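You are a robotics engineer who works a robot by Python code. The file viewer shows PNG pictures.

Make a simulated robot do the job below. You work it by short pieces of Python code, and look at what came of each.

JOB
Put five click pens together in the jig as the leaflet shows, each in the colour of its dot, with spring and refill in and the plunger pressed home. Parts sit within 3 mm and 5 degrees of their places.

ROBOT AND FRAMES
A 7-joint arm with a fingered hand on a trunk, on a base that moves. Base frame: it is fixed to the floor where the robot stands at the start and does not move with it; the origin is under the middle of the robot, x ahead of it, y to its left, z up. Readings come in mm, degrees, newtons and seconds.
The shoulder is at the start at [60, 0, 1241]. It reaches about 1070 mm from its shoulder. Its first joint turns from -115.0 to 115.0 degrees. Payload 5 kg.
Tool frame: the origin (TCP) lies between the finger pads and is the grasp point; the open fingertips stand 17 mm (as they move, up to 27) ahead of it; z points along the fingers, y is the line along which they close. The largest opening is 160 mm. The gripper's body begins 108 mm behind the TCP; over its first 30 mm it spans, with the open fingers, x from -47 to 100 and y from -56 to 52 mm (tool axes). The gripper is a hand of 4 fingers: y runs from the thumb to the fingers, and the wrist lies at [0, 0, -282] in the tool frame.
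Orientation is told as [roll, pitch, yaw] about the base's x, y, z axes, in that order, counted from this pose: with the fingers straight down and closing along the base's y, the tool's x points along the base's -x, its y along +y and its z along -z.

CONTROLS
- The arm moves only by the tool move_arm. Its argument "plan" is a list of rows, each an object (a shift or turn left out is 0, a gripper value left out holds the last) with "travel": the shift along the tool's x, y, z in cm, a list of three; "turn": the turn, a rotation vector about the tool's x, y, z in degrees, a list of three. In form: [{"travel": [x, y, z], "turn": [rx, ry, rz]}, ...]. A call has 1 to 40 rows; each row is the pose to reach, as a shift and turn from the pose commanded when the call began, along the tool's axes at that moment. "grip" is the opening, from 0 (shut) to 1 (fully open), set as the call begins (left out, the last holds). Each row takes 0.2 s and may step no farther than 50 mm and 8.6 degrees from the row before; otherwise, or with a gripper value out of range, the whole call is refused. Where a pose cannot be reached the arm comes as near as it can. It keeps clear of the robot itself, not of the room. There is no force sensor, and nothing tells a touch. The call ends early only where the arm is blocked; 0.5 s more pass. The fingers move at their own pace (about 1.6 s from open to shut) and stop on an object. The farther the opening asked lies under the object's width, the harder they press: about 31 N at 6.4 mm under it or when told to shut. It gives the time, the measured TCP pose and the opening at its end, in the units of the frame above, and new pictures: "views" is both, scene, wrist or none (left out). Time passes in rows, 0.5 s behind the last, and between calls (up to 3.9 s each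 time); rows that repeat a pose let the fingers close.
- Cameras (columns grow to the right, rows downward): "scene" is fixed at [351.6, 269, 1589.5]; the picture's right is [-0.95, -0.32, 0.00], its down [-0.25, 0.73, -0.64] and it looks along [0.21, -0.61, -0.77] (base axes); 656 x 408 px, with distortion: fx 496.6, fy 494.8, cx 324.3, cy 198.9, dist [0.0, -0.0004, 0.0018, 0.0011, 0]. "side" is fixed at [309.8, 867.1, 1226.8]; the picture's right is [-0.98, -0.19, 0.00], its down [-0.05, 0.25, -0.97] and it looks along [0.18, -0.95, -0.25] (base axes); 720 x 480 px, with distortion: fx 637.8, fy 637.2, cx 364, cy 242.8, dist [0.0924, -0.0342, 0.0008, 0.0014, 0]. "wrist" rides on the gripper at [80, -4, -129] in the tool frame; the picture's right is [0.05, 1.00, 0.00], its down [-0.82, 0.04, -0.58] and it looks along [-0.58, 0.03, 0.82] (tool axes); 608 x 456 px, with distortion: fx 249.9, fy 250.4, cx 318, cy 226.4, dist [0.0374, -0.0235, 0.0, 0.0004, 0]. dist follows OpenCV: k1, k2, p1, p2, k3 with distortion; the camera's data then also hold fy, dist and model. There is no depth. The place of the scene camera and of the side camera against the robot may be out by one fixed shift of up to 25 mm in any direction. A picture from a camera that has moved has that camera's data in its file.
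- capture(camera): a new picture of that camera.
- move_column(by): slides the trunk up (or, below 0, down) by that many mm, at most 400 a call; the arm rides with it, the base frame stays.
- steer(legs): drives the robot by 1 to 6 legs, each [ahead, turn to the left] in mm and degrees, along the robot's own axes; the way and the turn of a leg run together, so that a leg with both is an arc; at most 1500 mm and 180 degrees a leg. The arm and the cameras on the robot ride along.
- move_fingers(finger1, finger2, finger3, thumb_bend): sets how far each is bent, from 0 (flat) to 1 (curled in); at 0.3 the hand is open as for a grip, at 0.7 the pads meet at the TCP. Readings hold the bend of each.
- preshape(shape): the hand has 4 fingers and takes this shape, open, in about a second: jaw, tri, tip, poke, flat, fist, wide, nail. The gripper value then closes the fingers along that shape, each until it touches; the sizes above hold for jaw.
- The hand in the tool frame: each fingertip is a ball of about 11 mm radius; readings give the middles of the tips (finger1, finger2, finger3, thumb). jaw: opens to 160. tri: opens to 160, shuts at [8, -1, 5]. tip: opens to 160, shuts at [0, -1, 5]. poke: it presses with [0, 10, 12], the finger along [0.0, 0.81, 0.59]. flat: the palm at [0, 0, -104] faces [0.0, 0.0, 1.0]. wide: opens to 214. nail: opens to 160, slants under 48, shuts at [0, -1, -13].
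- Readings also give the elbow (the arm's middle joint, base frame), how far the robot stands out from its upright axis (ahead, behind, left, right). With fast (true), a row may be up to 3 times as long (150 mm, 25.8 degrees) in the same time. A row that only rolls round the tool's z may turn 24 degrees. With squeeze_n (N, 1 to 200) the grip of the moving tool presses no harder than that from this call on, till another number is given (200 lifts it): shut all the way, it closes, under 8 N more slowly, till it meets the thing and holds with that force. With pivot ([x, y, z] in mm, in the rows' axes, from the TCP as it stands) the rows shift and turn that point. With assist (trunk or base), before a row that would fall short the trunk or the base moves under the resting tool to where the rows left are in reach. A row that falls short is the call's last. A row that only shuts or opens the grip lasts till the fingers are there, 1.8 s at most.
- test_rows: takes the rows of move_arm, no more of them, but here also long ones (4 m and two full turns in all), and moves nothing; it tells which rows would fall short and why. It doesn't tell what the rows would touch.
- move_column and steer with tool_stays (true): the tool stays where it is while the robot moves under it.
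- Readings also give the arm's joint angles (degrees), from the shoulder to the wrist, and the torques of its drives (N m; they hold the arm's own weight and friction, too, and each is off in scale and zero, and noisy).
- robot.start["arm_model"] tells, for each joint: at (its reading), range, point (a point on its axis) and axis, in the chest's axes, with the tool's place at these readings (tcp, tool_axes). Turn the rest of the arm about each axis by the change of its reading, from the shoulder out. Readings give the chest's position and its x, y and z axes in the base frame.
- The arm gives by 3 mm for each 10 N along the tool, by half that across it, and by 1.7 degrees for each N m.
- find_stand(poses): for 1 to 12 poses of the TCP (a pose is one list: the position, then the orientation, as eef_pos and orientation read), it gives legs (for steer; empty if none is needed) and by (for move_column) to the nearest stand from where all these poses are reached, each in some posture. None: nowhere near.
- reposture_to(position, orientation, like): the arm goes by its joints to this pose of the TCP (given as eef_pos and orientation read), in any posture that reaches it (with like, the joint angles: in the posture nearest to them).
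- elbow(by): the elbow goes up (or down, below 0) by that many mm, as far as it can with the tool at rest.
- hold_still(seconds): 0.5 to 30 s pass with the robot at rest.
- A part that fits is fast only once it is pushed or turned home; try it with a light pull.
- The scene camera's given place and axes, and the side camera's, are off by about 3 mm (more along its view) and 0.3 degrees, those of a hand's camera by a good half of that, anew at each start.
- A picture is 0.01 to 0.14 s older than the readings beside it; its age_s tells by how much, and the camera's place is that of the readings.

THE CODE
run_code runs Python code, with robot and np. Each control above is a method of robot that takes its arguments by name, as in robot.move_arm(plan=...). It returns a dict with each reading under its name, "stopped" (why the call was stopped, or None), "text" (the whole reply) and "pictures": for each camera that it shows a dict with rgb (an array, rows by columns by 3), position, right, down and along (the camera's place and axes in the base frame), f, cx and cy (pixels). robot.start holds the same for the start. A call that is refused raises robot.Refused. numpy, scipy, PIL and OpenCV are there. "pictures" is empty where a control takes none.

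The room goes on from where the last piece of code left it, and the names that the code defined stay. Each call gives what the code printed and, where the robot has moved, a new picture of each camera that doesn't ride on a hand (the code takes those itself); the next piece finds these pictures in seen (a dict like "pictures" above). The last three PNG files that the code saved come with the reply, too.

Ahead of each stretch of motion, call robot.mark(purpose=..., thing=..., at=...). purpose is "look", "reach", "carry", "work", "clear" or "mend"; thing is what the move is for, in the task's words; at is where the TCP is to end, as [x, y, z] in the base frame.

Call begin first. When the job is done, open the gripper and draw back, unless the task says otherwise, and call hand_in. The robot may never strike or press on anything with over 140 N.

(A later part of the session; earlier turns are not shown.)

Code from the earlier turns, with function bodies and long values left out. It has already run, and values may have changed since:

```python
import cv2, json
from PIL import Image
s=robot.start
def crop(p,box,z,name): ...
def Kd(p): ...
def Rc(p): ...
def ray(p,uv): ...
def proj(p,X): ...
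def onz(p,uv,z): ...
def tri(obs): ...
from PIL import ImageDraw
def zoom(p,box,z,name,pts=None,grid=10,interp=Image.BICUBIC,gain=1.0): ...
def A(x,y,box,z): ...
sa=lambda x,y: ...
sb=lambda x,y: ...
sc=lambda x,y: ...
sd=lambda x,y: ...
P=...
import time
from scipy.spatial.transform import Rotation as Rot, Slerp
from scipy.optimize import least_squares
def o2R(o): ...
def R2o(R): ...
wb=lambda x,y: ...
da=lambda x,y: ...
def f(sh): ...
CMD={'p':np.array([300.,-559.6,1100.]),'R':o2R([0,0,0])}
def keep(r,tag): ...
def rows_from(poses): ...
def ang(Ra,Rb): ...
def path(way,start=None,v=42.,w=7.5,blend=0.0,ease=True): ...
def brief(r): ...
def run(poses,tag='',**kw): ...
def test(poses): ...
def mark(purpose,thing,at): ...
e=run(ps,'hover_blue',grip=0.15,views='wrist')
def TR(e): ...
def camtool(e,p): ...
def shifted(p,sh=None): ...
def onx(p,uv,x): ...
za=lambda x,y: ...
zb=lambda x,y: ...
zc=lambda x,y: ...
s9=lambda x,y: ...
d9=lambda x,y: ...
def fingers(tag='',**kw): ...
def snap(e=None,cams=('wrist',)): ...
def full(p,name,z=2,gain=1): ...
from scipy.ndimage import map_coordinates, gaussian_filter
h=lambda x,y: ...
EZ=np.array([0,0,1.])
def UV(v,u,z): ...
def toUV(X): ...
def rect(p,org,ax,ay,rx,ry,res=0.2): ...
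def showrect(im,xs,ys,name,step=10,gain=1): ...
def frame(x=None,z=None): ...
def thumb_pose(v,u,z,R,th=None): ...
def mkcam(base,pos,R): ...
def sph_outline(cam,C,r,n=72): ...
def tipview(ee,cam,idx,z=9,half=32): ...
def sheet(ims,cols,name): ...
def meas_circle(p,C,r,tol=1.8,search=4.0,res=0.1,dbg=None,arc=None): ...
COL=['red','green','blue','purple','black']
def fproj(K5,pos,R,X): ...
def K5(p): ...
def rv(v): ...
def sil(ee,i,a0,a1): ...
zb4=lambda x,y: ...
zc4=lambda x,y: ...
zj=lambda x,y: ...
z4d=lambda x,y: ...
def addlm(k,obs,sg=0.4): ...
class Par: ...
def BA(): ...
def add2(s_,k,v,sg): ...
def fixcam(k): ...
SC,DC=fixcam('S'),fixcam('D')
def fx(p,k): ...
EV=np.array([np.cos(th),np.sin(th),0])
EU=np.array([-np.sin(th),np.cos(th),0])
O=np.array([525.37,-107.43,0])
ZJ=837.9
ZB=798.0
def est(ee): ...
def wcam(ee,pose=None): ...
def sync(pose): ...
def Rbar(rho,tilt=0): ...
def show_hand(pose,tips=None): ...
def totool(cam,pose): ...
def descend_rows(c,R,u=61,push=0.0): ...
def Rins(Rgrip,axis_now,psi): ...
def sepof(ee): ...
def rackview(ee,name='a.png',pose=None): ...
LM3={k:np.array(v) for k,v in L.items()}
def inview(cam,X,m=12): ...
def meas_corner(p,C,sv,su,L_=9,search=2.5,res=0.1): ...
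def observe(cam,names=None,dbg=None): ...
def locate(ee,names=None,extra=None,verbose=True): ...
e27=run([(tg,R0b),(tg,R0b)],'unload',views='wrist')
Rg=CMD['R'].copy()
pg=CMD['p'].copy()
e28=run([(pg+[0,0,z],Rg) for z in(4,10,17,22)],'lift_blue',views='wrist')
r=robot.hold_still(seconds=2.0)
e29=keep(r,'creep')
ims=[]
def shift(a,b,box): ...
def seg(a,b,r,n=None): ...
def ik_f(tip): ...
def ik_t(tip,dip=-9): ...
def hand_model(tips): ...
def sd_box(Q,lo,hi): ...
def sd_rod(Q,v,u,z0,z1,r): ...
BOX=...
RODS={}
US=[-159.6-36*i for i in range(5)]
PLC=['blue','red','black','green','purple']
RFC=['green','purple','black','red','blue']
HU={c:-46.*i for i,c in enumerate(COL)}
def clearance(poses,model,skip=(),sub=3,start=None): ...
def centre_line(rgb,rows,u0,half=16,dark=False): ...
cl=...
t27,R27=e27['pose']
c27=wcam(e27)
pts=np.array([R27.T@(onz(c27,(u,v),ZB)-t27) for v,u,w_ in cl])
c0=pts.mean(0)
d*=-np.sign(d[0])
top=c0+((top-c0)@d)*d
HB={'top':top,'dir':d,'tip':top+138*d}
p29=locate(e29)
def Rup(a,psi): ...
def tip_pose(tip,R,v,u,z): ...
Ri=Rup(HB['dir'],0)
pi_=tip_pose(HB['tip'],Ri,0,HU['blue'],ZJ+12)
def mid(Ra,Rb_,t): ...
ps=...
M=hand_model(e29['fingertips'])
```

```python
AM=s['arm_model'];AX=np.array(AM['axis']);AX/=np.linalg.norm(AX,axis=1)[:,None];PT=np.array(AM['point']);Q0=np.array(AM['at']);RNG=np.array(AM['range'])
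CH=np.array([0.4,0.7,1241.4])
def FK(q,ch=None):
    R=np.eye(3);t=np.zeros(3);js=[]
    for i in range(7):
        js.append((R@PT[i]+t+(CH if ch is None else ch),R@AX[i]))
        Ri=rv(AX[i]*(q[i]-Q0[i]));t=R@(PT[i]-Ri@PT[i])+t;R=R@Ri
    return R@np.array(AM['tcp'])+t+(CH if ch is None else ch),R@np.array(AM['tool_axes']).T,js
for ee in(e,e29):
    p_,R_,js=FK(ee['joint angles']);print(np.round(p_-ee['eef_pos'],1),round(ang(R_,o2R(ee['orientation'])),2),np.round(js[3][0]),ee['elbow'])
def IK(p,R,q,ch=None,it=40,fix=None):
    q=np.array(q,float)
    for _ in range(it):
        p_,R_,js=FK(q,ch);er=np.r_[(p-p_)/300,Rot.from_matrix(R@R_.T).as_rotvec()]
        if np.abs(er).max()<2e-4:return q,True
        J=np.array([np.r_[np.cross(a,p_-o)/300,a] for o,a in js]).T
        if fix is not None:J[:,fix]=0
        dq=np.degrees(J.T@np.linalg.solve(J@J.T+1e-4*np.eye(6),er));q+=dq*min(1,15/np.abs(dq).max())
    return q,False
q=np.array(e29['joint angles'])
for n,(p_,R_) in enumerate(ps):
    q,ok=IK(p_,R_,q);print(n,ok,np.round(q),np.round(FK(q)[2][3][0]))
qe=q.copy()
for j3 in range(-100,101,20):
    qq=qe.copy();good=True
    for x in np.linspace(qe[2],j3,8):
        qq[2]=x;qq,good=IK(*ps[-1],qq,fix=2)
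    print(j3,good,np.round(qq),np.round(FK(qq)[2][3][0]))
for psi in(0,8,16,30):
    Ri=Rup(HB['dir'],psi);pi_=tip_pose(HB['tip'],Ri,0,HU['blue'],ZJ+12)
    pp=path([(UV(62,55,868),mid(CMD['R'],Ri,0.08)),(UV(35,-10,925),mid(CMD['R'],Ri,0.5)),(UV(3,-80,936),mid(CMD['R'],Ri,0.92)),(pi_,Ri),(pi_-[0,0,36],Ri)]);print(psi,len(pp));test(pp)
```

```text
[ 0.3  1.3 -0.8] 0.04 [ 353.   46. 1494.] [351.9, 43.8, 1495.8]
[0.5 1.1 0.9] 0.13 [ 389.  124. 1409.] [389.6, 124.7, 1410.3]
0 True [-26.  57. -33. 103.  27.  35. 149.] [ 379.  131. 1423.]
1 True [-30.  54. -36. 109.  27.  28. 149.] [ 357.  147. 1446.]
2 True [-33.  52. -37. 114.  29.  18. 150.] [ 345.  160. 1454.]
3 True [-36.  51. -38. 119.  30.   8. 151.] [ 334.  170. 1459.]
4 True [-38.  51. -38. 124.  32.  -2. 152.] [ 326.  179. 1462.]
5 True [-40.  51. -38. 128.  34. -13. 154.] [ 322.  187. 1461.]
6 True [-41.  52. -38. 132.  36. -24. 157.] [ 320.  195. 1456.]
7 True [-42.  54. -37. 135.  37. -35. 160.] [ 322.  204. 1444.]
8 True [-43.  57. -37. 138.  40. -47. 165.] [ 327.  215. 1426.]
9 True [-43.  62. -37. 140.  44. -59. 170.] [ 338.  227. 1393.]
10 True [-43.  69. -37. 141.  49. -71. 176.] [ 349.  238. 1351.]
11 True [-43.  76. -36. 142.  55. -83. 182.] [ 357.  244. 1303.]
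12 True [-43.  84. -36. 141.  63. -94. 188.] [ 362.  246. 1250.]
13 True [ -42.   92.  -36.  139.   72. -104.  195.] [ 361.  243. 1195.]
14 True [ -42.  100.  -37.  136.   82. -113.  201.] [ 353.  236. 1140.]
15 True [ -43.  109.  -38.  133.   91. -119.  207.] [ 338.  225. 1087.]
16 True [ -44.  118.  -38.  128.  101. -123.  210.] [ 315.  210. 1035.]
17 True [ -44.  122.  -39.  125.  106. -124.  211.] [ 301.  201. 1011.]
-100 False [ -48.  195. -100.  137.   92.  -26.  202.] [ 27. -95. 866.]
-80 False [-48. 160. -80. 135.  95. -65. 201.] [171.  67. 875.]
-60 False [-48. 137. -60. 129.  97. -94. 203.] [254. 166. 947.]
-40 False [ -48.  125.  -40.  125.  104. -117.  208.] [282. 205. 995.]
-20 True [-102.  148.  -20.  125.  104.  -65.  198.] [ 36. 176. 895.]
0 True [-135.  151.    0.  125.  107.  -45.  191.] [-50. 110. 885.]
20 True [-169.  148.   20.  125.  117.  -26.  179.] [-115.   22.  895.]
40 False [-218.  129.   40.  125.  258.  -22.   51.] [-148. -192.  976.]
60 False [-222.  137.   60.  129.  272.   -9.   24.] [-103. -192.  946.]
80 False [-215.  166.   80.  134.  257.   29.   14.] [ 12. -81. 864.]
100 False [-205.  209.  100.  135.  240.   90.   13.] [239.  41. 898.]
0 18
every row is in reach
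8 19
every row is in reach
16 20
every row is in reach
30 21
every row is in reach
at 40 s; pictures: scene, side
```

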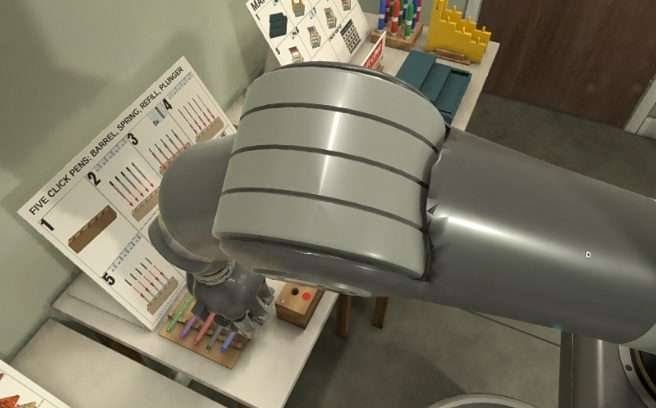

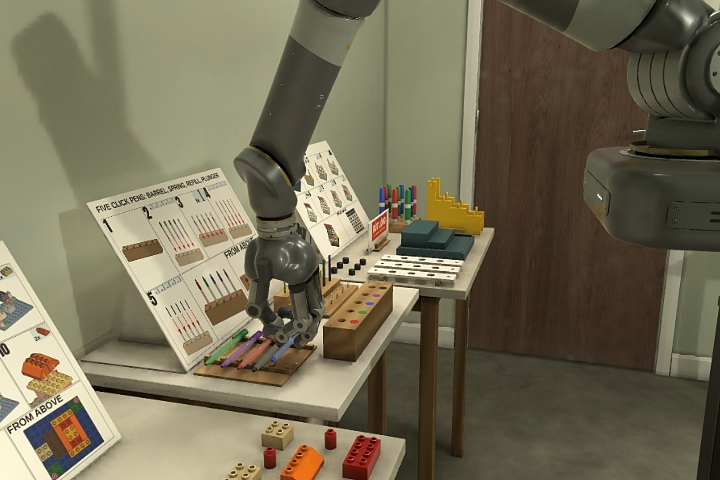

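```python
def jac(q,ch=None):
    p_,R_,js=FK(q,ch);return np.array([np.r_[np.cross(a,p_-o)/300,a] for o,a in js]).T
def loop(p,R,q,ch=None,n=150,step=8):
    out=[];d=None;q=np.array(q,float)
    for k in range(n):
        nv=np.linalg.svd(jac(q,ch))[2][-1]
        if d is not None and nv@d<0:nv=-nv
        d=nv;q,ok=IK(p,R,q+step*nv,ch,it=8);out.append(q.copy())
    return np.array(out)
def wrap(q):return (np.array(q)+180)%360-180
def margin(q):q=wrap(q);return np.minimum(q-RNG[:,0],RNG[:,1]-q)
rng=np.random.default_rng(0)
def postures(p,R,ch=None,n=60,mm=5):
    out=[]
    for k in range(n):
        q,ok=IK(p,R,rng.uniform(RNG[:,0],RNG[:,1]),ch,it=60)
        if ok and margin(q).min()>mm:out.append(wrap(q))
    return out
for psi in(0,25):
    Ri=Rup(HB['dir'],psi);pi_=tip_pose(HB['tip'],Ri,0,HU['blue'],ZJ-5)
    print('psi',psi)
    for q in sorted(postures(pi_,Ri,n=120),key=lambda q:(np.sign(q[5]),q[2])):print(np.round(q),np.round(FK(q)[2][3][0]),round(margin(q).min()))
```

```text
psi 0
[ -40.  120.  -38.  123.  107. -130. -149.] [ 318.  188. 1018.] 23
[ -53.  129.  -37.  123.  105. -112. -154.] [250. 212. 976.] 18
[ -37.  118.  -37.  123.  109. -135. -148.] [ 335.  178. 1030.] 24
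[ -57.  131.  -37.  123.  105. -107. -156.] [229. 216. 965.] 16
[ -33.  116.  -37.  123.  110. -142. -145.] [ 355.  163. 1046.] 22
[ -26.  111.  -35.  123.  116. -156. -139.] [ 383.  136. 1071.] 8
[ -66.  136.  -35.  123.  104.  -96. -158.] [180. 217. 941.] 14
[ -86.  144.  -28.  123.  105.  -77. -162.] [ 91. 200. 909.] 10
[ -87.  144.  -27.  123.  105.  -77. -162.] [ 91. 200. 909.] 10
[ -94.  146.  -24.  123.  105.  -71. -164.] [ 62. 188. 901.] 8
[ -98.  147.  -22.  123.  105.  -68. -164.] [ 50. 182. 898.] 8
[-106.  148.  -17.  123.  106.  -63. -166.] [ 24. 168. 892.] 6
[  49.   85.    3.  123.   18. -156.  134.] [ 318. -290. 1234.] 8
[  49.   85.    3.  123.   18. -156.  134.] [ 318. -290. 1234.] 8
[  53.   86.    5.  123.    8. -148.  125.] [ 298. -307. 1232.] 16
[  56.   86.    7.  123.    1. -143.  118.] [ 282. -318. 1230.] 21
[  58.   86.    8.  123.   -4. -139.  114.] [ 269. -327. 1228.] 24
[  61.   87.   10.  123.   -8. -135.  110.] [ 256. -335. 1225.] 24
[  63.   87.   11.  123.  -12. -132.  107.] [ 245. -341. 1223.] 24
[  72.   89.   16.  123.  -25. -119.   95.] [ 193. -363. 1209.] 24
[  73.   90.   17.  123.  -27. -117.   93.] [ 184. -366. 1207.] 24
[  73.   90.   17.  123.  -28. -116.   93.] [ 182. -367. 1206.] 24
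[  74.   90.   17.  123.  -28. -116.   92.] [ 181. -367. 1206.] 24
[  74.   90.   17.  123.  -28. -116.   92.] [ 180. -367. 1205.] 24
[  74.   90.   18.  123.  -29. -115.   92.] [ 177. -368. 1205.] 24
[  75.   90.   18.  123.  -30. -114.   91.] [ 173. -369. 1203.] 24
[  76.   90.   18.  123.  -31. -113.   90.] [ 167. -371. 1201.] 24
[  77.   91.   19.  123.  -33. -111.   89.] [ 160. -373. 1199.] 24
[  79.   92.   20.  123.  -35. -108.   86.] [ 146. -375. 1193.] 24
[ 99. 101.  30. 123. -58. -81.  69.] [  22. -371. 1135.] 13
[100. 101.  30. 123. -59. -80.  69.] [  18. -370. 1132.] 12
[100. 102.  30. 123. -59. -79.  68.] [  15. -369. 1131.] 12
[ -46.  124.  -38.  123. -157.  121.  -55.] [289. 201. 999.] 7
[ -53.  129.  -37.  123. -147.  111.  -47.] [249. 212. 976.] 17
[ -56.  130.  -37.  123. -144.  107.  -44.] [232. 215. 966.] 20
[ -58.  132.  -37.  123. -141.  105.  -42.] [221. 217. 961.] 23
[ -70.  138.  -34.  123. -130.   92.  -33.] [162. 216. 934.] 17
[ -85.  143.  -28.  123. -120.   79.  -26.] [ 99. 202. 911.] 12
[-107.  148.  -17.  123. -108.   62.  -20.] [ 22. 167. 892.] 5
[  69.   88.   15.  123.   74.  123. -167.] [ 210. -357. 1215.] 5
[  74.   90.   18.  123.   75.  115. -165.] [ 176. -369. 1204.] 7
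[  81.   92.   21.  123.   75.  106. -163.] [ 133. -377. 1189.] 9
[  81.   92.   21.  123.   75.  105. -163.] [ 133. -377. 1188.] 9
[ 100.  102.   30.  123.   76.   79. -156.] [  13. -368. 1129.] 12
[ 104.  104.   32.  123.   75.   73. -155.] [ -11. -360. 1115.] 8
psi 25
[ -36.  143.  -55.  111.  130. -151. -117.] [255. 101. 920.] 12
[  41.   83.  -13.  111.    1. -156.  150.] [ 347. -262. 1249.] 8
[  45.   82.  -10.  111.  -11. -146.  140.] [ 328. -281. 1254.] 18
[  45.   82.  -10.  111.  -11. -146.  140.] [ 328. -281. 1255.] 18
[  47.   82.   -9.  111.  -15. -143.  137.] [ 321. -288. 1256.] 21
[  49.   82.   -7.  111.  -19. -139.  134.] [ 311. -296. 1258.] 25
[  52.   81.   -5.  111.  -25. -134.  129.] [ 296. -308. 1260.] 30
[  53.   81.   -4.  111.  -26. -133.  128.] [ 294. -310. 1260.] 31
[  53.   81.   -4.  111.  -26. -133.  128.] [ 293. -310. 1260.] 31
[  55.   81.   -2.  111.  -31. -129.  125.] [ 280. -319. 1261.] 35
[  57.   81.   -0.  111.  -34. -126.  122.] [ 270. -326. 1261.] 36
[  58.   81.    0.  111.  -36. -124.  121.] [ 266. -329. 1261.] 36
[  64.   82.    5.  111.  -44. -116.  116.] [ 236. -345. 1260.] 36
[  65.   82.    6.  111.  -46. -115.  115.] [ 231. -348. 1259.] 36
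[  65.   82.    6.  111.  -46. -114.  115.] [ 228. -349. 1259.] 36
[  69.   82.   10.  111.  -53. -108.  111.] [ 203. -361. 1255.] 36
[  70.   82.   10.  111.  -53. -108.  111.] [ 202. -361. 1255.] 36
[  74.   83.   13.  111.  -58. -102.  108.] [ 179. -369. 1250.] 36
[  74.   83.   13.  111.  -58. -102.  108.] [ 178. -370. 1250.] 36
[  76.   84.   15.  111.  -61. -100.  107.] [ 167. -373. 1247.] 36
[103.  96.  35. 111. -98. -63. 101.] [  -0. -376. 1167.] 9
[ -43.  148.  -54.  111. -159.  137.  -49.] [217. 102. 900.] 5
[ -43.  149.  -54.  111. -158.  136.  -48.] [214. 102. 899.] 6
[  41.   83.  -14.  111.   47.  156. -164.] [ 347. -262. 1249.] 8
[  49.   82.   -7.  111.   54.  140. -153.] [ 312. -295. 1258.] 19
[  49.   82.   -7.  111.   54.  139. -153.] [ 311. -296. 1258.] 19
[  62.   81.    3.  111.   58.  119. -143.] [ 245. -341. 1260.] 29
[  74.   83.   13.  111.   58.  102. -135.] [ 176. -370. 1249.] 36
[  87.   88.   24.  111.   55.   84. -126.] [  94. -386. 1221.] 25
[  88.   88.   24.  111.   55.   83. -126.] [  92. -386. 1220.] 24
at 40 s; pictures: none, as the robot has not moved
```

```python
sync(e29['pose'])
Ri=Rup(HB['dir'],0);pi_=tip_pose(HB['tip'],Ri,0,HU['blue'],ZJ+12)
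def carry_path(pi_,Ri,w=6.0):
    a=toUV(CMD['p']);b=toUV(pi_);Ra=CMD['R']
    f=lambda t,z:UV(a[0]+(b[0]-a[0])*t,a[1]+(b[1]-a[1])*t,z)
    return path([(f(0.06,868),mid(Ra,Ri,0.08)),(f(0.22,905),mid(Ra,Ri,0.25)),(f(0.5,928),mid(Ra,Ri,0.5)),(f(0.93,b[2]+10),mid(Ra,Ri,0.9)),(pi_,Ri)],w=w)
for w in(7.5,6.5,5.5):
    ps=carry_path(pi_,Ri,w);print(w,len(ps));rr=test(ps)
ps=carry_path(pi_,Ri,5.5);clearance(ps,M)
if 'every row' in rr['text']:
    mark('carry','blue barrel',pi_-[0,0,36])
    e30=run(ps,'over_blue',views='wrist');snap(e30,('side','scene'));print(sepof(e30),e30['elbow'])
    full(e30['pictures']['wrist'],'a.png')
```

```text
7.5 18
every row is in reach
6.5 20
every row is in reach
5.5 23
every row is in reach
  clear: [('barrel-jig', 11.2, 22), ('barrel-teeth', 19.1, 0), ('f2-jig', 23.7, 1), ('f2-rack', 24.8, 0), ('th-rack', 26.1, 0), ('barrel-rail', 26.2, 0)]
t 45.1 pos [510.0, -193.8, 924.4] ori [178.3, 82.2, -7.6] w 28.3 stop None | cmd [ 509.  -195.4  923.7] dR 0.29
   tips [[29.7, -21.0, -26.3], [-0.2, 17.7, 8.5], [-30.0, -18.7, -24.4], [-0.1, -12.9, 4.2]] bend [0.88, 0.66, 0.87, 0.7] q [45.6, 83.2, 0.9, 124.9, 28.3, -163.9, 143.3]
30.900809050897035 [330.3, -276.7, 1250.2]
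at 45 s; pictures: scene, side, a.png
```

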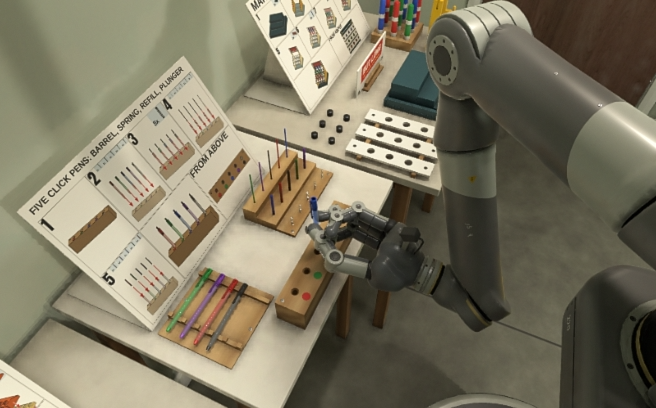

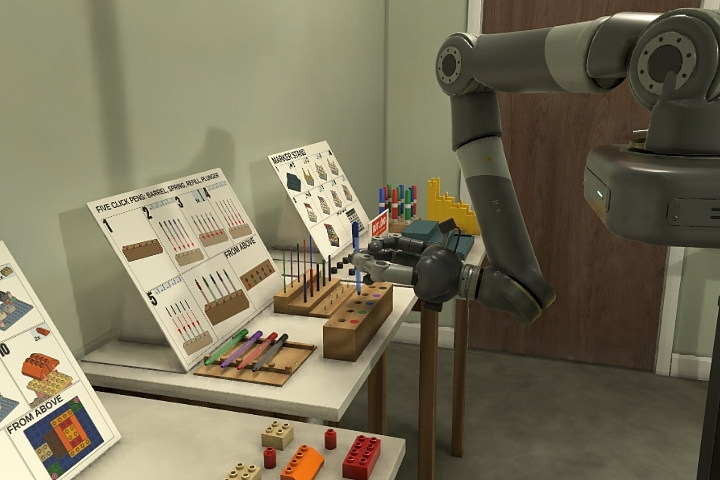

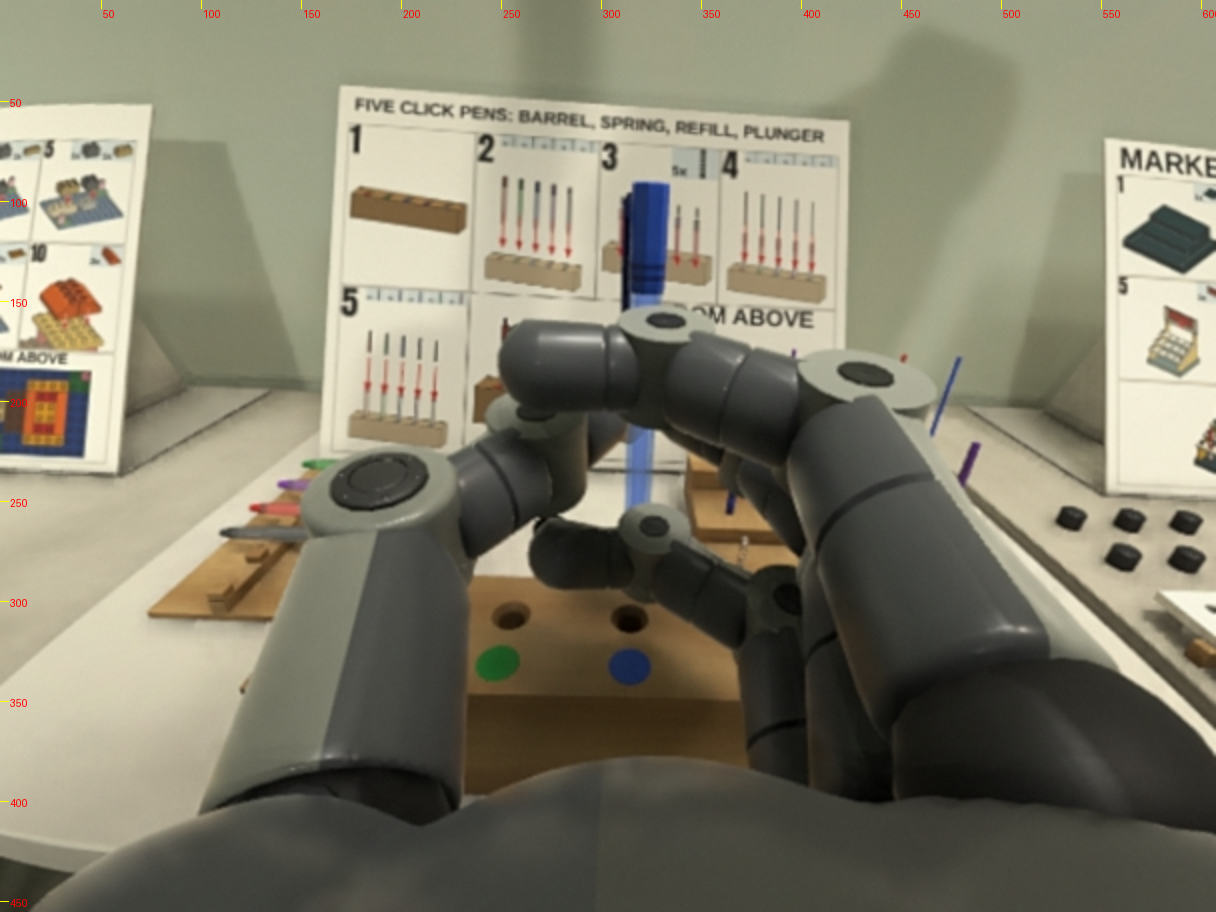

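```python
def overlay(cam,pts3,box,z,name=None,gain=1.3,extra=None):
    a=np.clip(cam['rgb']*gain,0,255).astype(np.uint8);im=Image.fromarray(a).crop(box);im=im.resize((int(im.width*z),int(im.height*z)),Image.BICUBIC);d=ImageDraw.Draw(im)
    for ps_,col in((pts3,(255,255,0)),(extra,(0,255,255))):
        if ps_ is None:continue
        for q in np.atleast_2d(proj(cam,ps_)):
            x=(q[0]-box[0]+.5)*z;y=(q[1]-box[1]+.5)*z;d.ellipse([x-1.5,y-1.5,x+1.5,y+1.5],fill=col)
    if name:im.save(name)
    return im
def around(cam,X,hw,up,dn):
    u,v=np.round(proj(cam,X)).astype(int);return (u-hw,v-up,u+hw,v+dn)
def ring(C,r,n=16):return np.array([C+r*(np.cos(t)*EV+np.sin(t)*EU) for t in np.linspace(0,2*np.pi,n,endpoint=False)])
def check_barrel(ee,HB,c,name='a.png'):
    t,R=locate(ee);ax=np.array([t+R@(HB['tip']-k*HB['dir']) for k in(0,8,16,24,32,108,118,128,138)])
    print('  tip',np.round(toUV(ax[0])-[0,HU[c],ZJ],1),'top',np.round(toUV(ax[-1])-[0,HU[c],ZJ],1))
    H=UV(0,HU[c],ZJ);cd=fx(ee['pictures']['side'],'D');cs=fx(ee['pictures']['scene'],'S');cw=wcam(ee)
    sheet([overlay(cd,ax,around(cd,H,20,88,12),10,extra=ring(H,7.4)),overlay(cs,ax,around(cs,H,20,75,15),11,extra=ring(H,7.4)),overlay(cw,ax,around(cw,H,40,230,20),4,extra=ring(H,7.4))],3,name)
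    return ax
check_barrel(e30,HB,'blue');print(shift(e29['pictures']['wrist']['rgb'],e30['pictures']['wrist']['rgb'],(320,128,331,150)))
```

```text
fix [-0.05 -1.05 -0.41] [-0.02  0.01 -0.  ] ['d_blue', 'h_green'] res 0.6 vs cmd [0.5 0.5 0.6]
  tip [ 0.4  0.1 12.6] top [  0.5   0.9 150.6]
(array([-1.82, -1.55], dtype=float32), 0.844)
at 45 s; pictures: a.png
```

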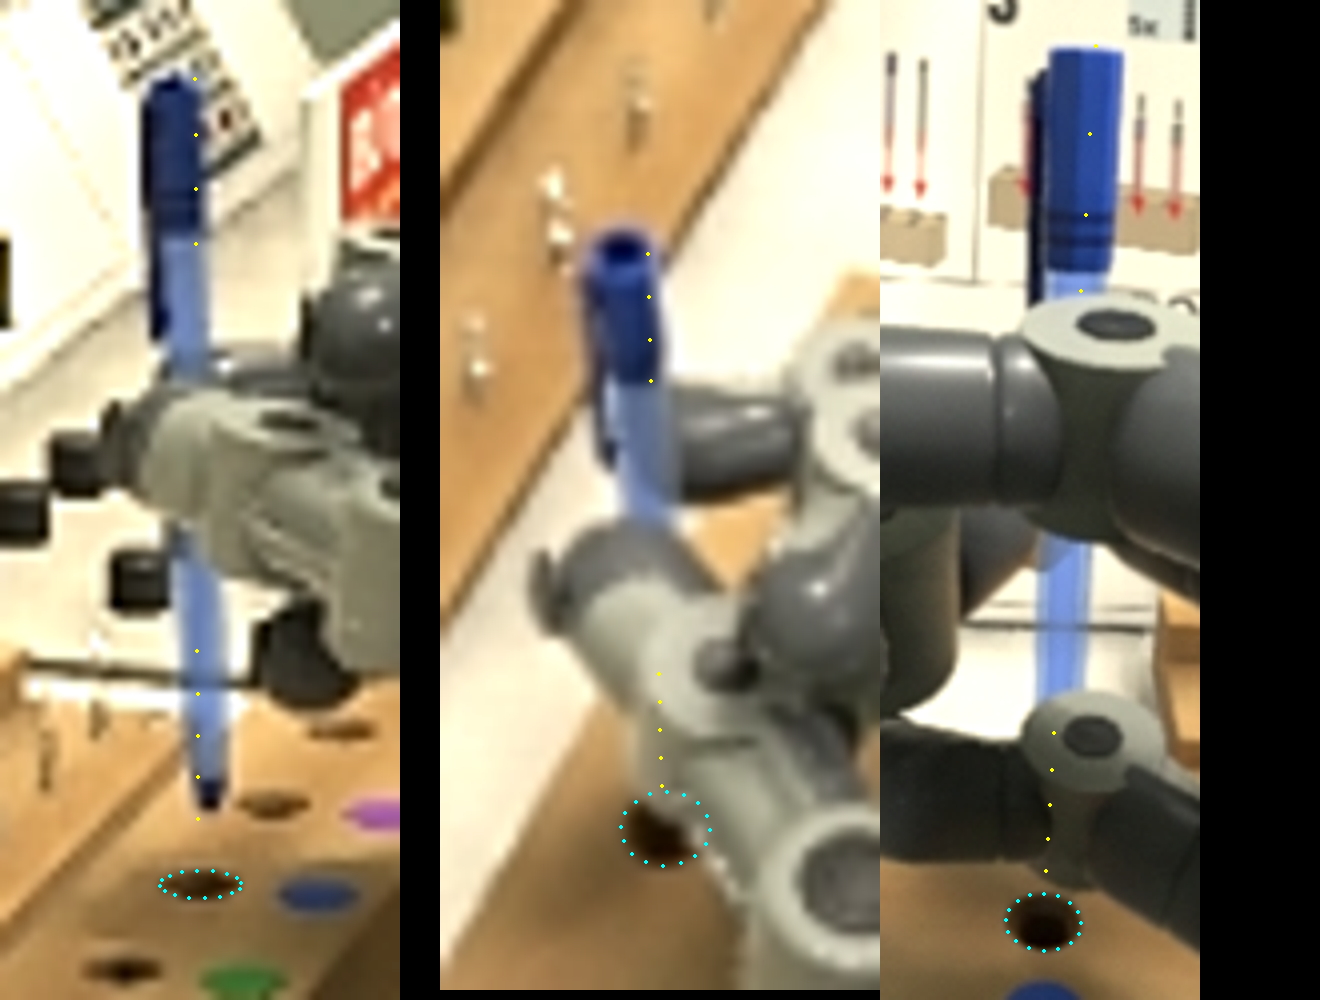

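```python
def fit_line(obs,tip0,top0,Lr=None):
    """obs: (cam,uv,kind) with kind 'tip','top' or 'line'"""
    def f(x):
        a,b=x[:3],x[3:];r=[(x-np.r_[tip0,top0])/20]
        for cam,uv,kind in obs:
            uv=np.array(uv)
            if kind=='line':
                o,v=ray(cam,uv);n=np.cross(a-o,b-o);n/=np.linalg.norm(n);r.append([v@n*cam['f']/0.25])
            else:r.append((proj(cam,a if kind=='tip' else b)-uv)/np.array([0.3,0.6]))
        if Lr:r.append([(np.linalg.norm(a-b)-Lr)/0.7])
        return np.concatenate(r)
    sol=least_squares(f,np.r_[tip0,top0]);print('  res',np.round(sol.fun[6:],1));return sol.x[:3],sol.x[3:]
def views(ee,c):
    H=UV(0,HU[c],ZJ);cd=fx(ee['pictures']['side'],'D');cs=fx(ee['pictures']['scene'],'S');cw=wcam(ee)
    bd,bs,bw=around(cd,H,20,88,12),around(cs,H,20,75,15),around(cw,H,40,230,20)
    return (lambda x,y,k='line':(cd,A(x,y,bd,10),k)),(lambda x,y,k='line':(cs,A(x-440,y,bs,11),k)),(lambda x,y,k='line':(cw,A(x-880,y,bw,4),k))
d_,s_,w_=views(e30,'blue');t,R=e30['pose']
a,b=fit_line([d_(210,808,'tip'),d_(203,650),d_(185,260),s_(621,250,'top'),w_(1086,50,'top'),w_(1062,650),w_(1079,290)],t+R@HB['tip'],t+R@HB['top'])
print(np.round(toUV(a)-[0,HU['blue'],ZJ],1),np.round(toUV(b)-[0,HU['blue'],ZJ],1),np.linalg.norm(a-b))
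def inhand(a,b,pose):
    t,R=pose;a=R.T@(a-t);b=R.T@(b-t);return {'tip':a,'top':b,'dir':(a-b)/np.linalg.norm(a-b)}
HB2=inhand(a,b,e30['pose']);print({k:np.round(v,3) for k,v in HB2.items()})
sync(e30['pose'])
Ri=Rup(HB2['dir'],4)
Mh=hand_model(e30['fingertips'])
for depth in(20,24,28):clearance([(tip_pose(HB2['tip'],Ri,0,HU['blue'],ZJ-depth),Ri)],Mh,sub=1)
```

```text
res [ 0.3 -0.   0.1  0.7  0.6  0.3  1.1  0.  -0.6  1.6]
[-1.6 -1.2 14.5] [  4.1   1.8 150.1] 135.7652108057289
{'tip': array([-72.   ,   4.157,  -4.285]), 'top': array([61.615,  1.921, 19.679]), 'dir': array([-0.984,  0.016, -0.177])}
  clear: [('f3-jig', 4.0, 0), ('f2-jig', 31.0, 0), ('th-jig', 33.8, 0), ('f3-table', 53.5, 0), ('palm-table', 60.1, 0), ('f1-jig', 60.4, 0)]
  clear: [('f3-jig', 0.1, 0), ('f2-jig', 27.5, 0), ('th-jig', 29.9, 0), ('f3-table', 49.5, 0), ('f1-jig', 56.6, 0), ('palm-table', 58.4, 0)]
  clear: [('f3-jig', -3.8, 0), ('f2-jig', 24.1, 0), ('th-jig', 25.9, 0), ('f3-table', 45.5, 0), ('f1-jig', 52.9, 0), ('palm-table', 56.8, 0)]
at 45 s; pictures: none, as the robot has not moved
```

```python
Rm=mid(CMD['R'],Ri,0.6)
ps=[(tip_pose(HB2['tip'],Rm,-0.6,HU['blue']-0.5,ZJ+10),Rm)]+[(tip_pose(HB2['tip'],Ri,0,HU['blue'],ZJ+z),Ri) for z in(5,0,-6,-12,-17,-21)]
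test(ps);mark('carry','blue barrel',ps[-1][0])
e31=run(ps,'in_blue',views='wrist');snap(e31,('side','scene'));print(e31['joint torques'],e30['joint torques'])
check_barrel(e31,HB2,'blue');
```

```text
every row is in reach
t 46.9 pos [507.4, -195.4, 887.7] ori [-174.9, 79.6, 3.7] w 28.3 stop None | cmd [ 507.7 -195.8  888.6] dR 0.32
   tips [[29.7, -21.0, -26.3], [-0.2, 17.7, 8.5], [-30.0, -18.7, -24.4], [-0.1, -12.9, 4.2]] bend [0.88, 0.66, 0.87, 0.7] q [49.8, 88.7, 1.2, 116.8, 11.2, -155.0, 135.3]
[0.06, -18.07, 3.06, 1.44, -0.55, -0.97, 0.06] [0.35, -17.67, 2.29, 0.85, -0.47, -0.94, 0.08]
  fix [0. 0. 0.] [0. 0. 0.] [] res 0 vs cmd [-0.4  0.1  0.1]
  tip [ -0.2   0.1 -20.9] top [-5.000e-01  1.000e-01  1.171e+02]
at 47 s; pictures: scene, side, a.png
```

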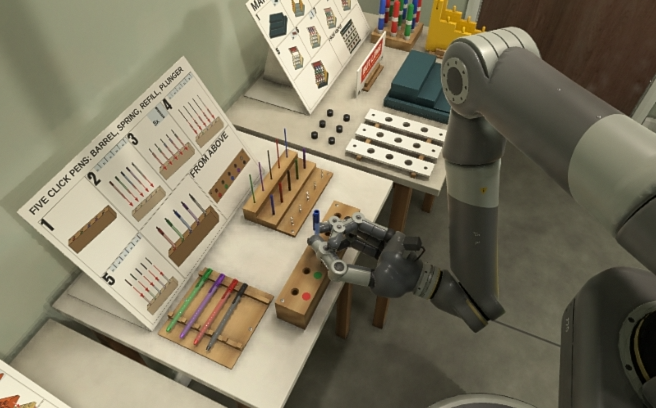

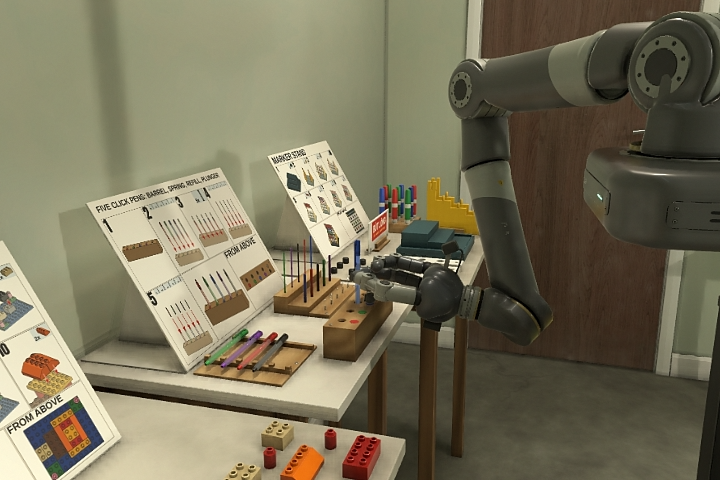

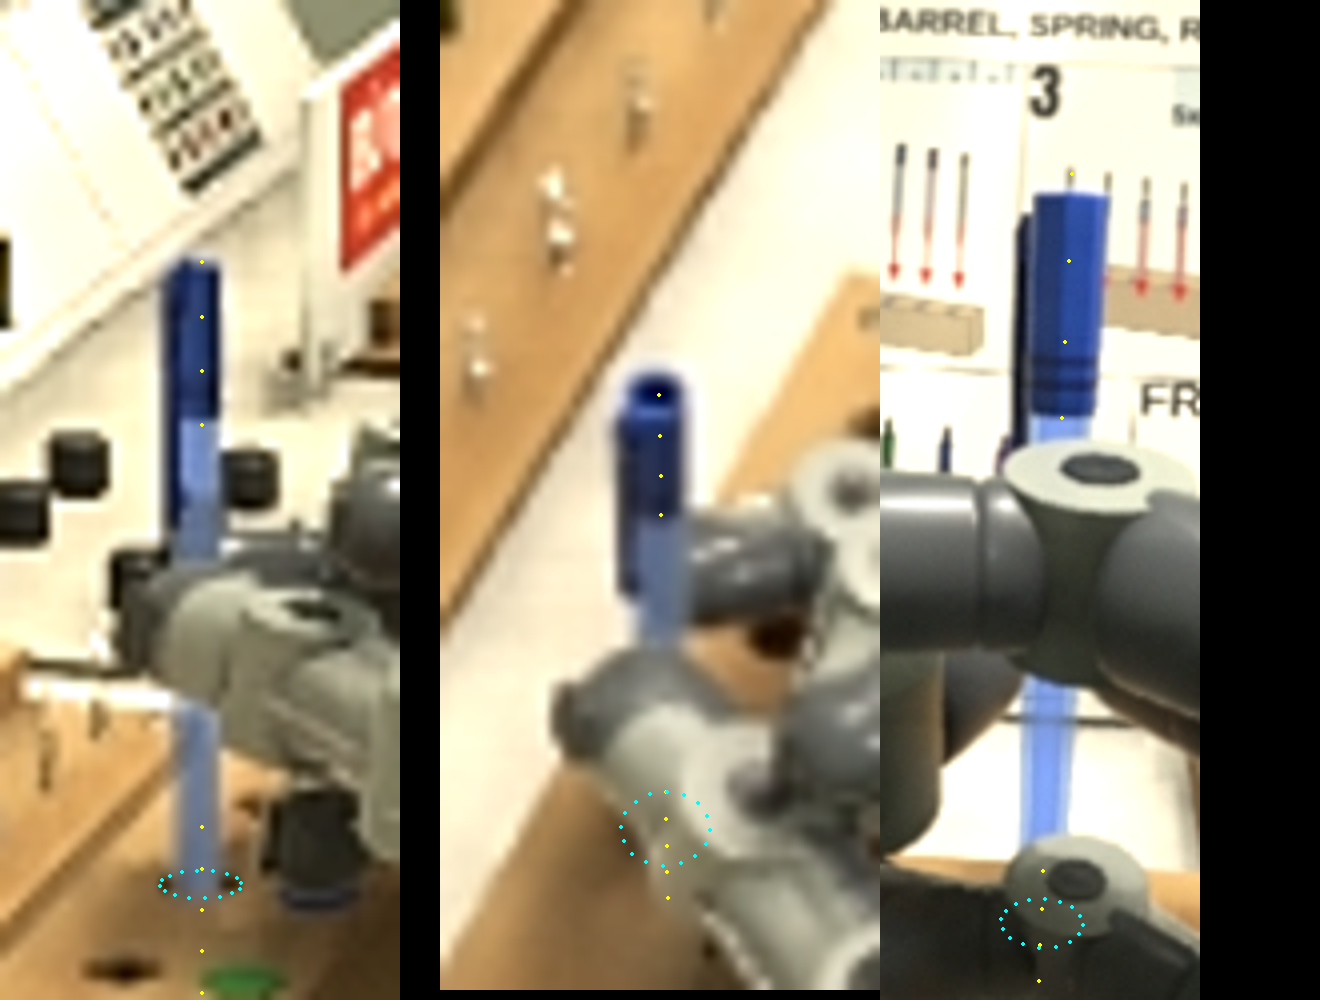

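```python
mark('clear','blue barrel',CMD['p']-30*EV+[0,0,15])
e32=fingers('release',finger2=0.635,thumb_bend=0.672);snap(e32,('wrist','side','scene'))
check_barrel(e32,HB2,'blue');
```

```text
t 47.8 pos [507.3, -195.5, 887.7] ori [-175.0, 79.7, 3.7] w 27.7 stop None | cmd [ 507.7 -195.8  888.6] dR 0.37
   tips [[29.7, -21.0, -26.3], [-0.2, 21.4, 6.5], [-30.0, -18.7, -24.4], [0.5, -17.6, 3.4]] bend [0.88, 0.65, 0.87, 0.67] q [49.8, 88.6, 1.2, 116.9, 11.3, -155.0, 135.3]
  fix [ 0.8 -1.1  0.7] [-0.   -0.01 -0.01] ['h_green'] res 0.4 vs cmd [ 0.3 -1.1  0.8]
  tip [  0.4  -1.1 -20.2] top [  0.3  -1.  117.8]
at 48 s; pictures: scene, side, a.png
```

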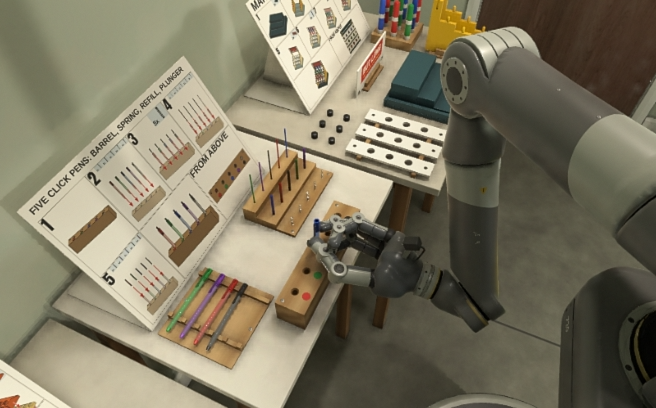

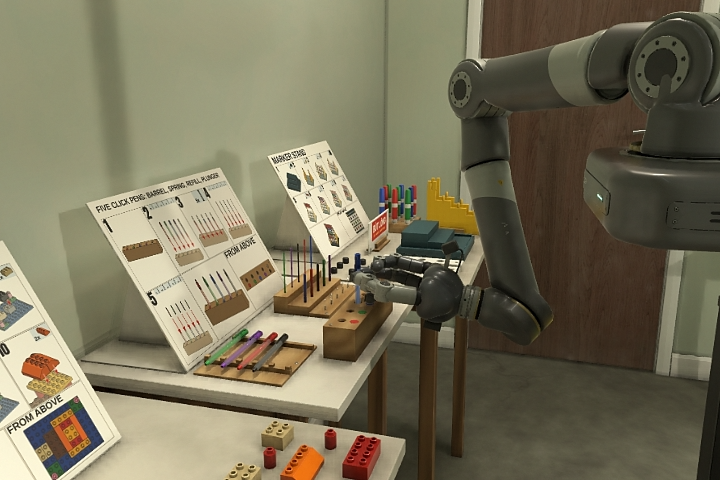

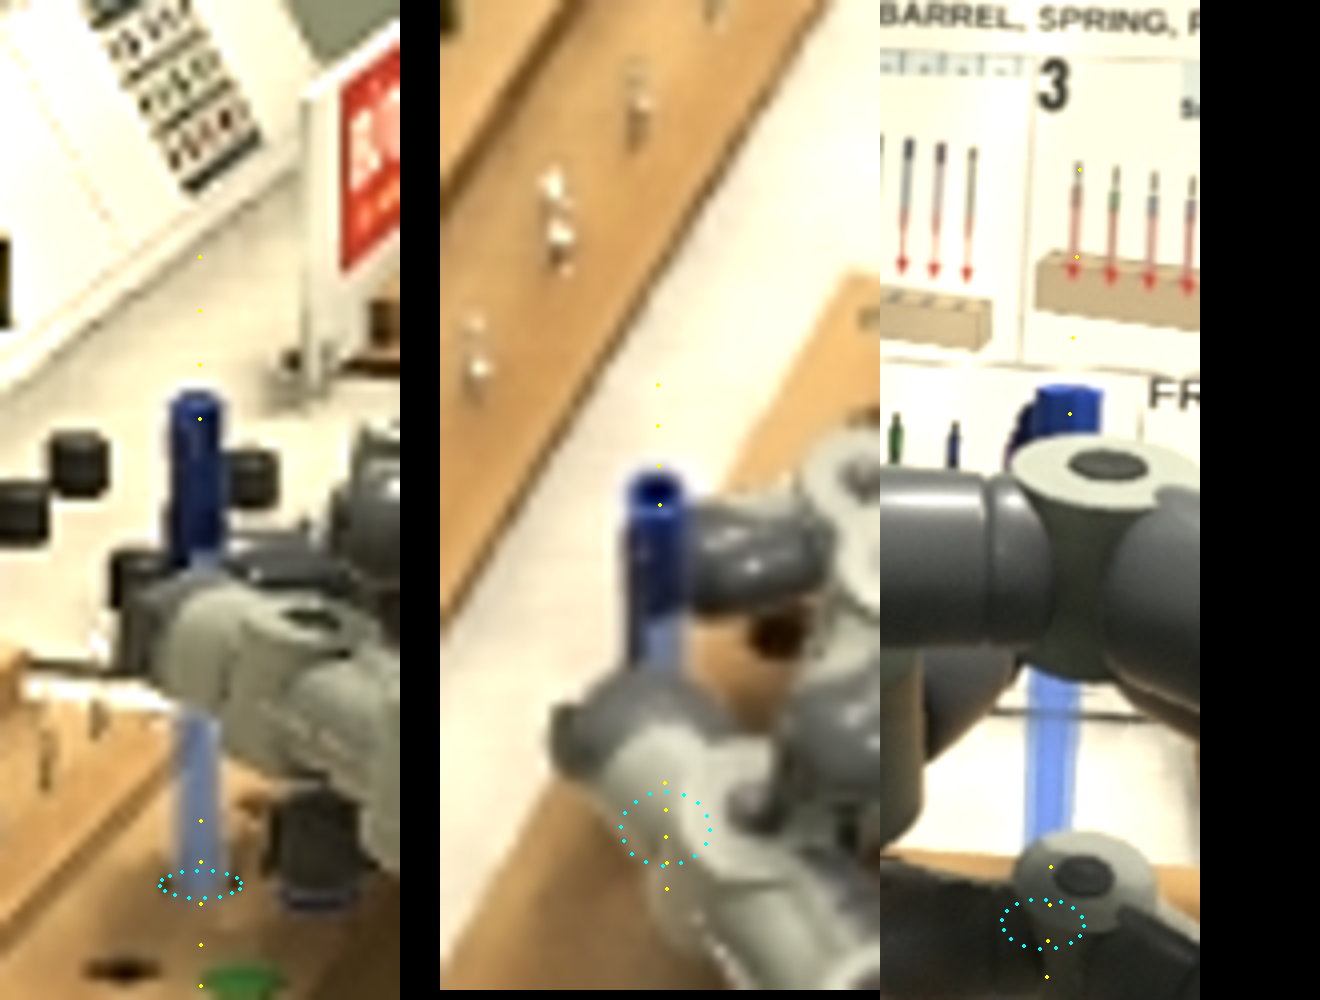

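```python
def add_barrel(c,top=929.): RODS['b_'+c]=(0,HU[c],ZJ,top,4.8);RODS['clip_'+c]=(0,HU[c],top-48,top,7.6)
add_barrel('blue')
Rp=Rbar(-0.5,10)
def return_path(pre,Rp,w=6.5):
    a=toUV(CMD['p']);b=toUV(pre);Ra=CMD['R']
    back=-Ra[:,2]*[1,1,0];back/=np.linalg.norm(back)
    p1=CMD['p']+back*14+[0,0,5];p2=CMD['p']+back*30+[0,0,30];a2=toUV(p2)
    f=lambda t,z:UV(a2[0]+(b[0]-a2[0])*t,a2[1]+(b[1]-a2[1])*t,z)
    return path([(p1,Ra,14),(p2,Ra,30),(f(0.05,965),mid(Ra,Rp,0.15)),(f(0.45,968),mid(Ra,Rp,0.5)),(f(0.9,915),mid(Ra,Rp,0.85)),(f(1,b[2]+25),Rp),(pre,Rp,20)],w=w)
TH=np.array([0,-13.0,4.0])
pre=thumb_pose(109.8,62,ZB+21,Rp)
ps=return_path(pre,Rp);print(len(ps))
Mh=hand_model(e32['fingertips']);cl_=clearance(ps[2:],Mh,start=ps[1]);rr=test(ps)
if 'every row' in rr['text'] and cl_>4:
    mark('reach','black barrel',thumb_pose(102.3,62,ZB+2.9,Rp))
    e33=run(ps,'pre_black',views='wrist');print(e33['elbow'])
    e33=fingers('thumb',thumb_bend=0.70);snap(e33);show_hand(locate(e33),e33['fingertips']);rackview(e33)
```

```text
25
  clear: [('f2-clip_blue', 13.0, 0), ('th-clip_blue', 14.9, 0), ('f2-b_blue', 15.8, 0), ('th-b_blue', 17.7, 0), ('f2-rack', 18.6, 22), ('th-rack', 18.7, 22)]
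would fall short: row 8, 9, 10, 11, 12, 13, 14, 15, 16, 17, 18, 19, 20 (row 8: joint 4 at its end (1 is at the shoulder); short by 7.0 mm and 4.0 degrees; another posture of the arm reaches the last pose; with assist the robot looks for a place from which the rows are in reach)
at 48 s; pictures: scene, side
```

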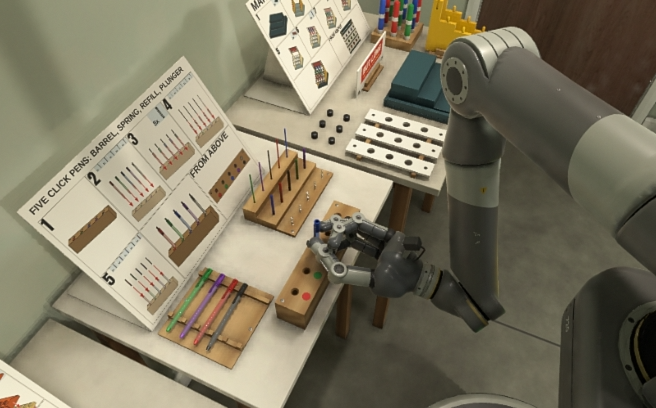

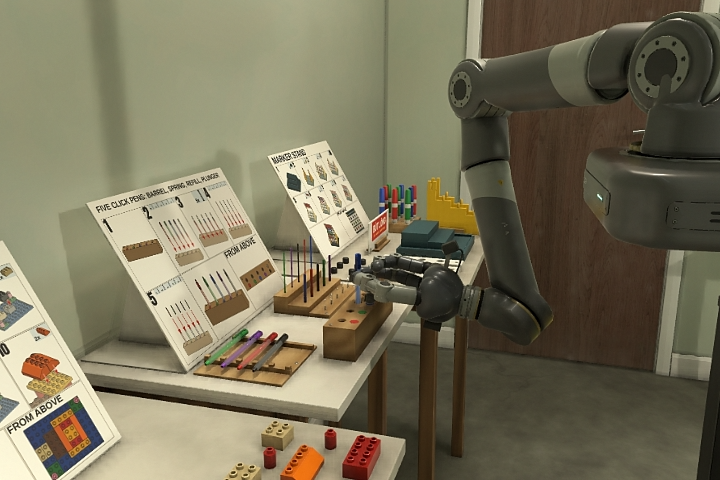

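```python
MUV=np.array([EV,EU,EZ]);SHO=np.array([60.4,0.7,1241.4])
def sdf(Q,skip=()):
    d=np.full(len(Q),1e3)
    for b,B in BOX.items():
        if b not in skip:d=np.minimum(d,sd_box(Q,*B))
    for b,B in RODS.items():
        if b not in skip:d=np.minimum(d,sd_rod(Q,*B))
    dl=-((Q[:,0]-207.5)*0.866-(Q[:,2]-782)*0.5);ex=np.maximum(np.maximum(Q[:,1]-150,-272-Q[:,1]),Q[:,2]-1050)
    return np.minimum(d,np.where(ex>0,np.hypot(ex,dl),dl))
BOX['st1']=([71,-328,782],[189,-136,788.5]);BOX['st2']=([112,-328,782],[189,-136,801]);BOX['st3']=([160,-328,782],[189,-136,816.5]);BOX['table']=([-60,-365,750],[420,196,782])
def curve(a,b,x,n=28,extra=None):
    t=np.linspace(0,1,n)[:,None];p0,p3=a[0],b[0];p1=p0+(p3-p0)/3+x[0:3];p2=p0+2*(p3-p0)/3+x[3:6]
    Pp=(1-t)**3*p0+3*(1-t)**2*t*p1+3*(1-t)*t*t*p2+t**3*p3;t=t[:,0]
    w1,w2=np.clip(1/3+x[6]/200,0,1),np.clip(2/3+x[7]/200,0,1);sr=3*(1-t)**2*t*w1+3*(1-t)*t*t*w2+t**3
    rvv=Rot.from_matrix(a[1].T@b[1]).as_rotvec()
    if extra=='long':rvv=rvv*(1-2*np.pi/np.linalg.norm(rvv))
    return Pp,a[1]@Rot.from_rotvec(sr[:,None]*rvv).as_matrix()
def plan(a,b,model,margin=14,wmin=330,skip=(),iters=450,seed=0,extra=None):
    S=np.concatenate([v[::2] if len(v)>12 else v for v in model.values()]+[v[-1:] for v in model.values()])
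    def clr(Pp,RR):
        Q=(np.einsum('nij,mj->nmi',RR,S[:,:3])+Pp[:,None]-O)@MUV.T
        return (sdf(Q.reshape(-1,3),skip).reshape(len(Pp),-1)-S[:,3]).min(1)
    c0=clr(np.array([a[0],b[0]]),np.array([a[1],b[1]]));t=np.linspace(0,1,28)
    need=np.minimum(margin,np.minimum(c0[0]+t*90,c0[1]+(1-t)*90))
    wa,wb_=[np.linalg.norm(q[0]-282*q[1][:,2]-SHO) for q in(a,b)];wm=min(wmin,wa,wb_)
    def cost(x):
        Pp,RR=curve(a,b,x,extra=extra);Wd=np.linalg.norm(Pp-282*RR[:,:,2]-SHO,axis=1)
        return np.linalg.norm(np.diff(Pp,axis=0),axis=1).sum()+6*np.maximum(need-clr(Pp,RR),0).sum()+2*np.maximum(wm-Wd,0).sum()+0.15*np.abs(x[6:]).sum()
    r_=np.random.default_rng(seed);x=np.array([0,0,60,0,0,60,0,0.]);c=cost(x);sg=35.
    for k in range(iters):
        y=x+r_.normal(size=8)*sg*(r_.random(8)<0.5);cy=cost(y)
        if cy<c:x,c=y,cy;sg*=1.25
        else:sg=max(sg*0.97,2)
    Pp,RR=curve(a,b,x,60,extra);print('  len %.0f minclr %.1f wrist %.0f'%(np.linalg.norm(np.diff(Pp,axis=0),axis=1).sum(),clr(Pp,RR).min(),np.linalg.norm(Pp-282*RR[:,:,2]-SHO,axis=1).min()))
    return [(p,R) for p,R in zip(Pp[1:],RR[1:])]
back=-CMD['R'][:,2]*[1,1,0];back/=np.linalg.norm(back)
a=(CMD['p']+back*20+[0,0,8],CMD['R']);b=(pre+[0,0,12],Rp)
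t0=time.time();way=[(a[0],a[1],12)]+plan(a,b,Mh)+[(pre,Rp,12)];print(time.time()-t0)
ps=path(way,w=6.5,v=38);print(len(ps));cl_=clearance(ps[2:],Mh,start=ps[1]);rr=test(ps)
for q in ps[::2]:print(np.round(toUV(q[0])),round(ang(q[1],Rp)))
```

```text
len 277 minclr 3.6 wrist 331
1.4620296955108643
25
  clear: [('f2-clip_blue', 2.7, 0), ('f2-b_blue', 5.5, 0), ('f2-jig', 14.1, 14), ('f3-jig', 14.2, 0), ('th-clip_blue', 15.5, 0), ('th-b_blue', 18.3, 0)]
every row is in reach
[-14. -90. 891.] 134
[-32. -70. 895.] 130
[-36. -17. 890.] 117
[-31.  20. 886.] 104
[-19.  44. 882.] 92
[ -2.  58. 877.] 79
[ 18.  65. 873.] 66
[ 39.  66. 867.] 54
[ 60.  64. 861.] 41
[ 77.  60. 855.] 28
[ 90.  58. 847.] 16
[ 97.  60. 837.] 3
[ 97.  61. 823.] 0
at 48 s; pictures: scene, side
```

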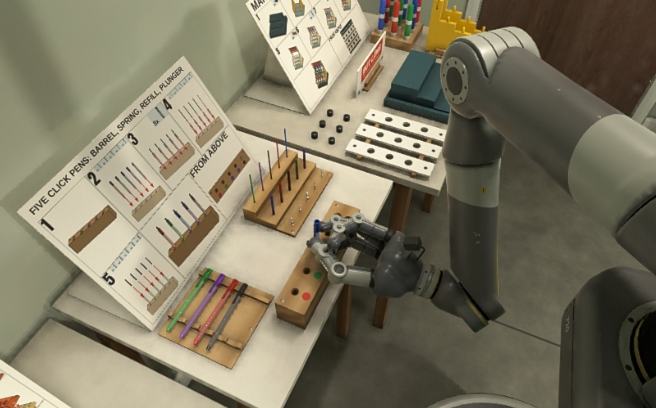

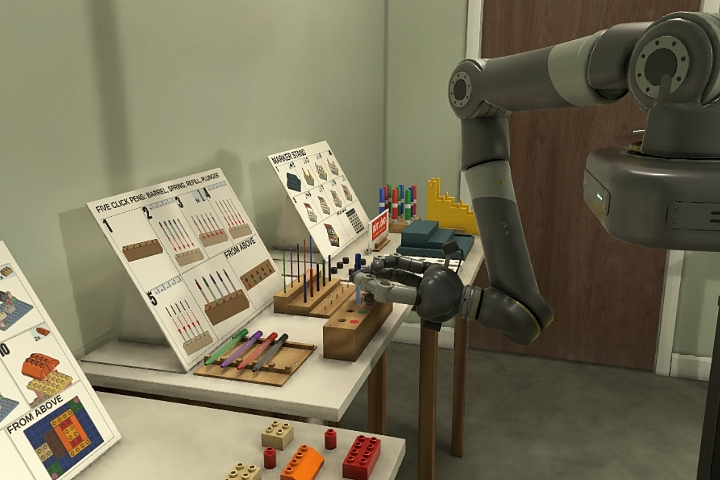

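```python
a=(CMD['p']+back*34+[0,0,14],CMD['R'])
way=[(CMD['p']+back*16+[0,0,5],CMD['R'],12),(a[0],a[1],18)]+plan(a,b,Mh,margin=22,iters=900)+[(pre,Rp,12)]
ps=path(way,w=7,v=38);print(len(ps));cl_=clearance(ps[2:],Mh,start=ps[1]);rr=test(ps)
if 'every row' in rr['text'] and cl_>8:
    mark('reach','black barrel',thumb_pose(102.3,62,ZB+2.9,Rp))
    e33=run(ps,'pre_black',views='wrist');print(e33['elbow'])
    e33=fingers('thumb',thumb_bend=0.70);snap(e33);show_hand(locate(e33),e33['fingertips']);rackview(e33)
```

```text
len 253 minclr 21.6 wrist 332
24
  clear: [('f2-clip_blue', 12.3, 0), ('th-clip_blue', 14.0, 0), ('f2-b_blue', 15.1, 0), ('th-b_blue', 16.8, 0), ('f3-jig', 17.2, 0), ('f2-rack', 18.6, 21)]
every row is in reach
t 53.2 pos [625.9, -55.3, 822.8] ori [0.3, -10.0, 84.4] w 27.7 stop None | cmd [627.9 -56.1 823.1] dR 0.29
   tips [[29.7, -21.0, -26.3], [-0.5, 25.2, 5.2], [-30.0, -18.7, -24.4], [0.2, -19.3, 4.1]] bend [0.88, 0.63, 0.87, 0.67] q [49.7, 76.4, 56.2, 94.1, 129.3, -58.7, 51.5]
[332.7, -268.8, 1308.4]
t 54.2 pos [626.4, -55.3, 822.8] ori [0.3, -10.0, 84.4] w 28.0 stop None | cmd [627.9 -56.1 823.1] dR 0.29
   tips [[29.7, -21.0, -26.3], [-0.5, 25.2, 5.2], [-30.0, -18.7, -24.4], [0.4, -12.7, 4.2]] bend [0.88, 0.63, 0.87, 0.7] q [49.6, 76.4, 56.2, 94.0, 129.3, -58.7, 51.5]
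  fix [-0.59  0.45 -0.11] [ 0.05 -0.05  0.29] ['jig_screw', 'h_red', 'rack_c3', 'rack_c4'] res 5.5 vs cmd [-2.   0.5 -0.1]
  thumb [107.5  62.2 818.7] f2 [ 69.6  63.  818. ]
at 54 s; pictures: scene, side, a.png
```

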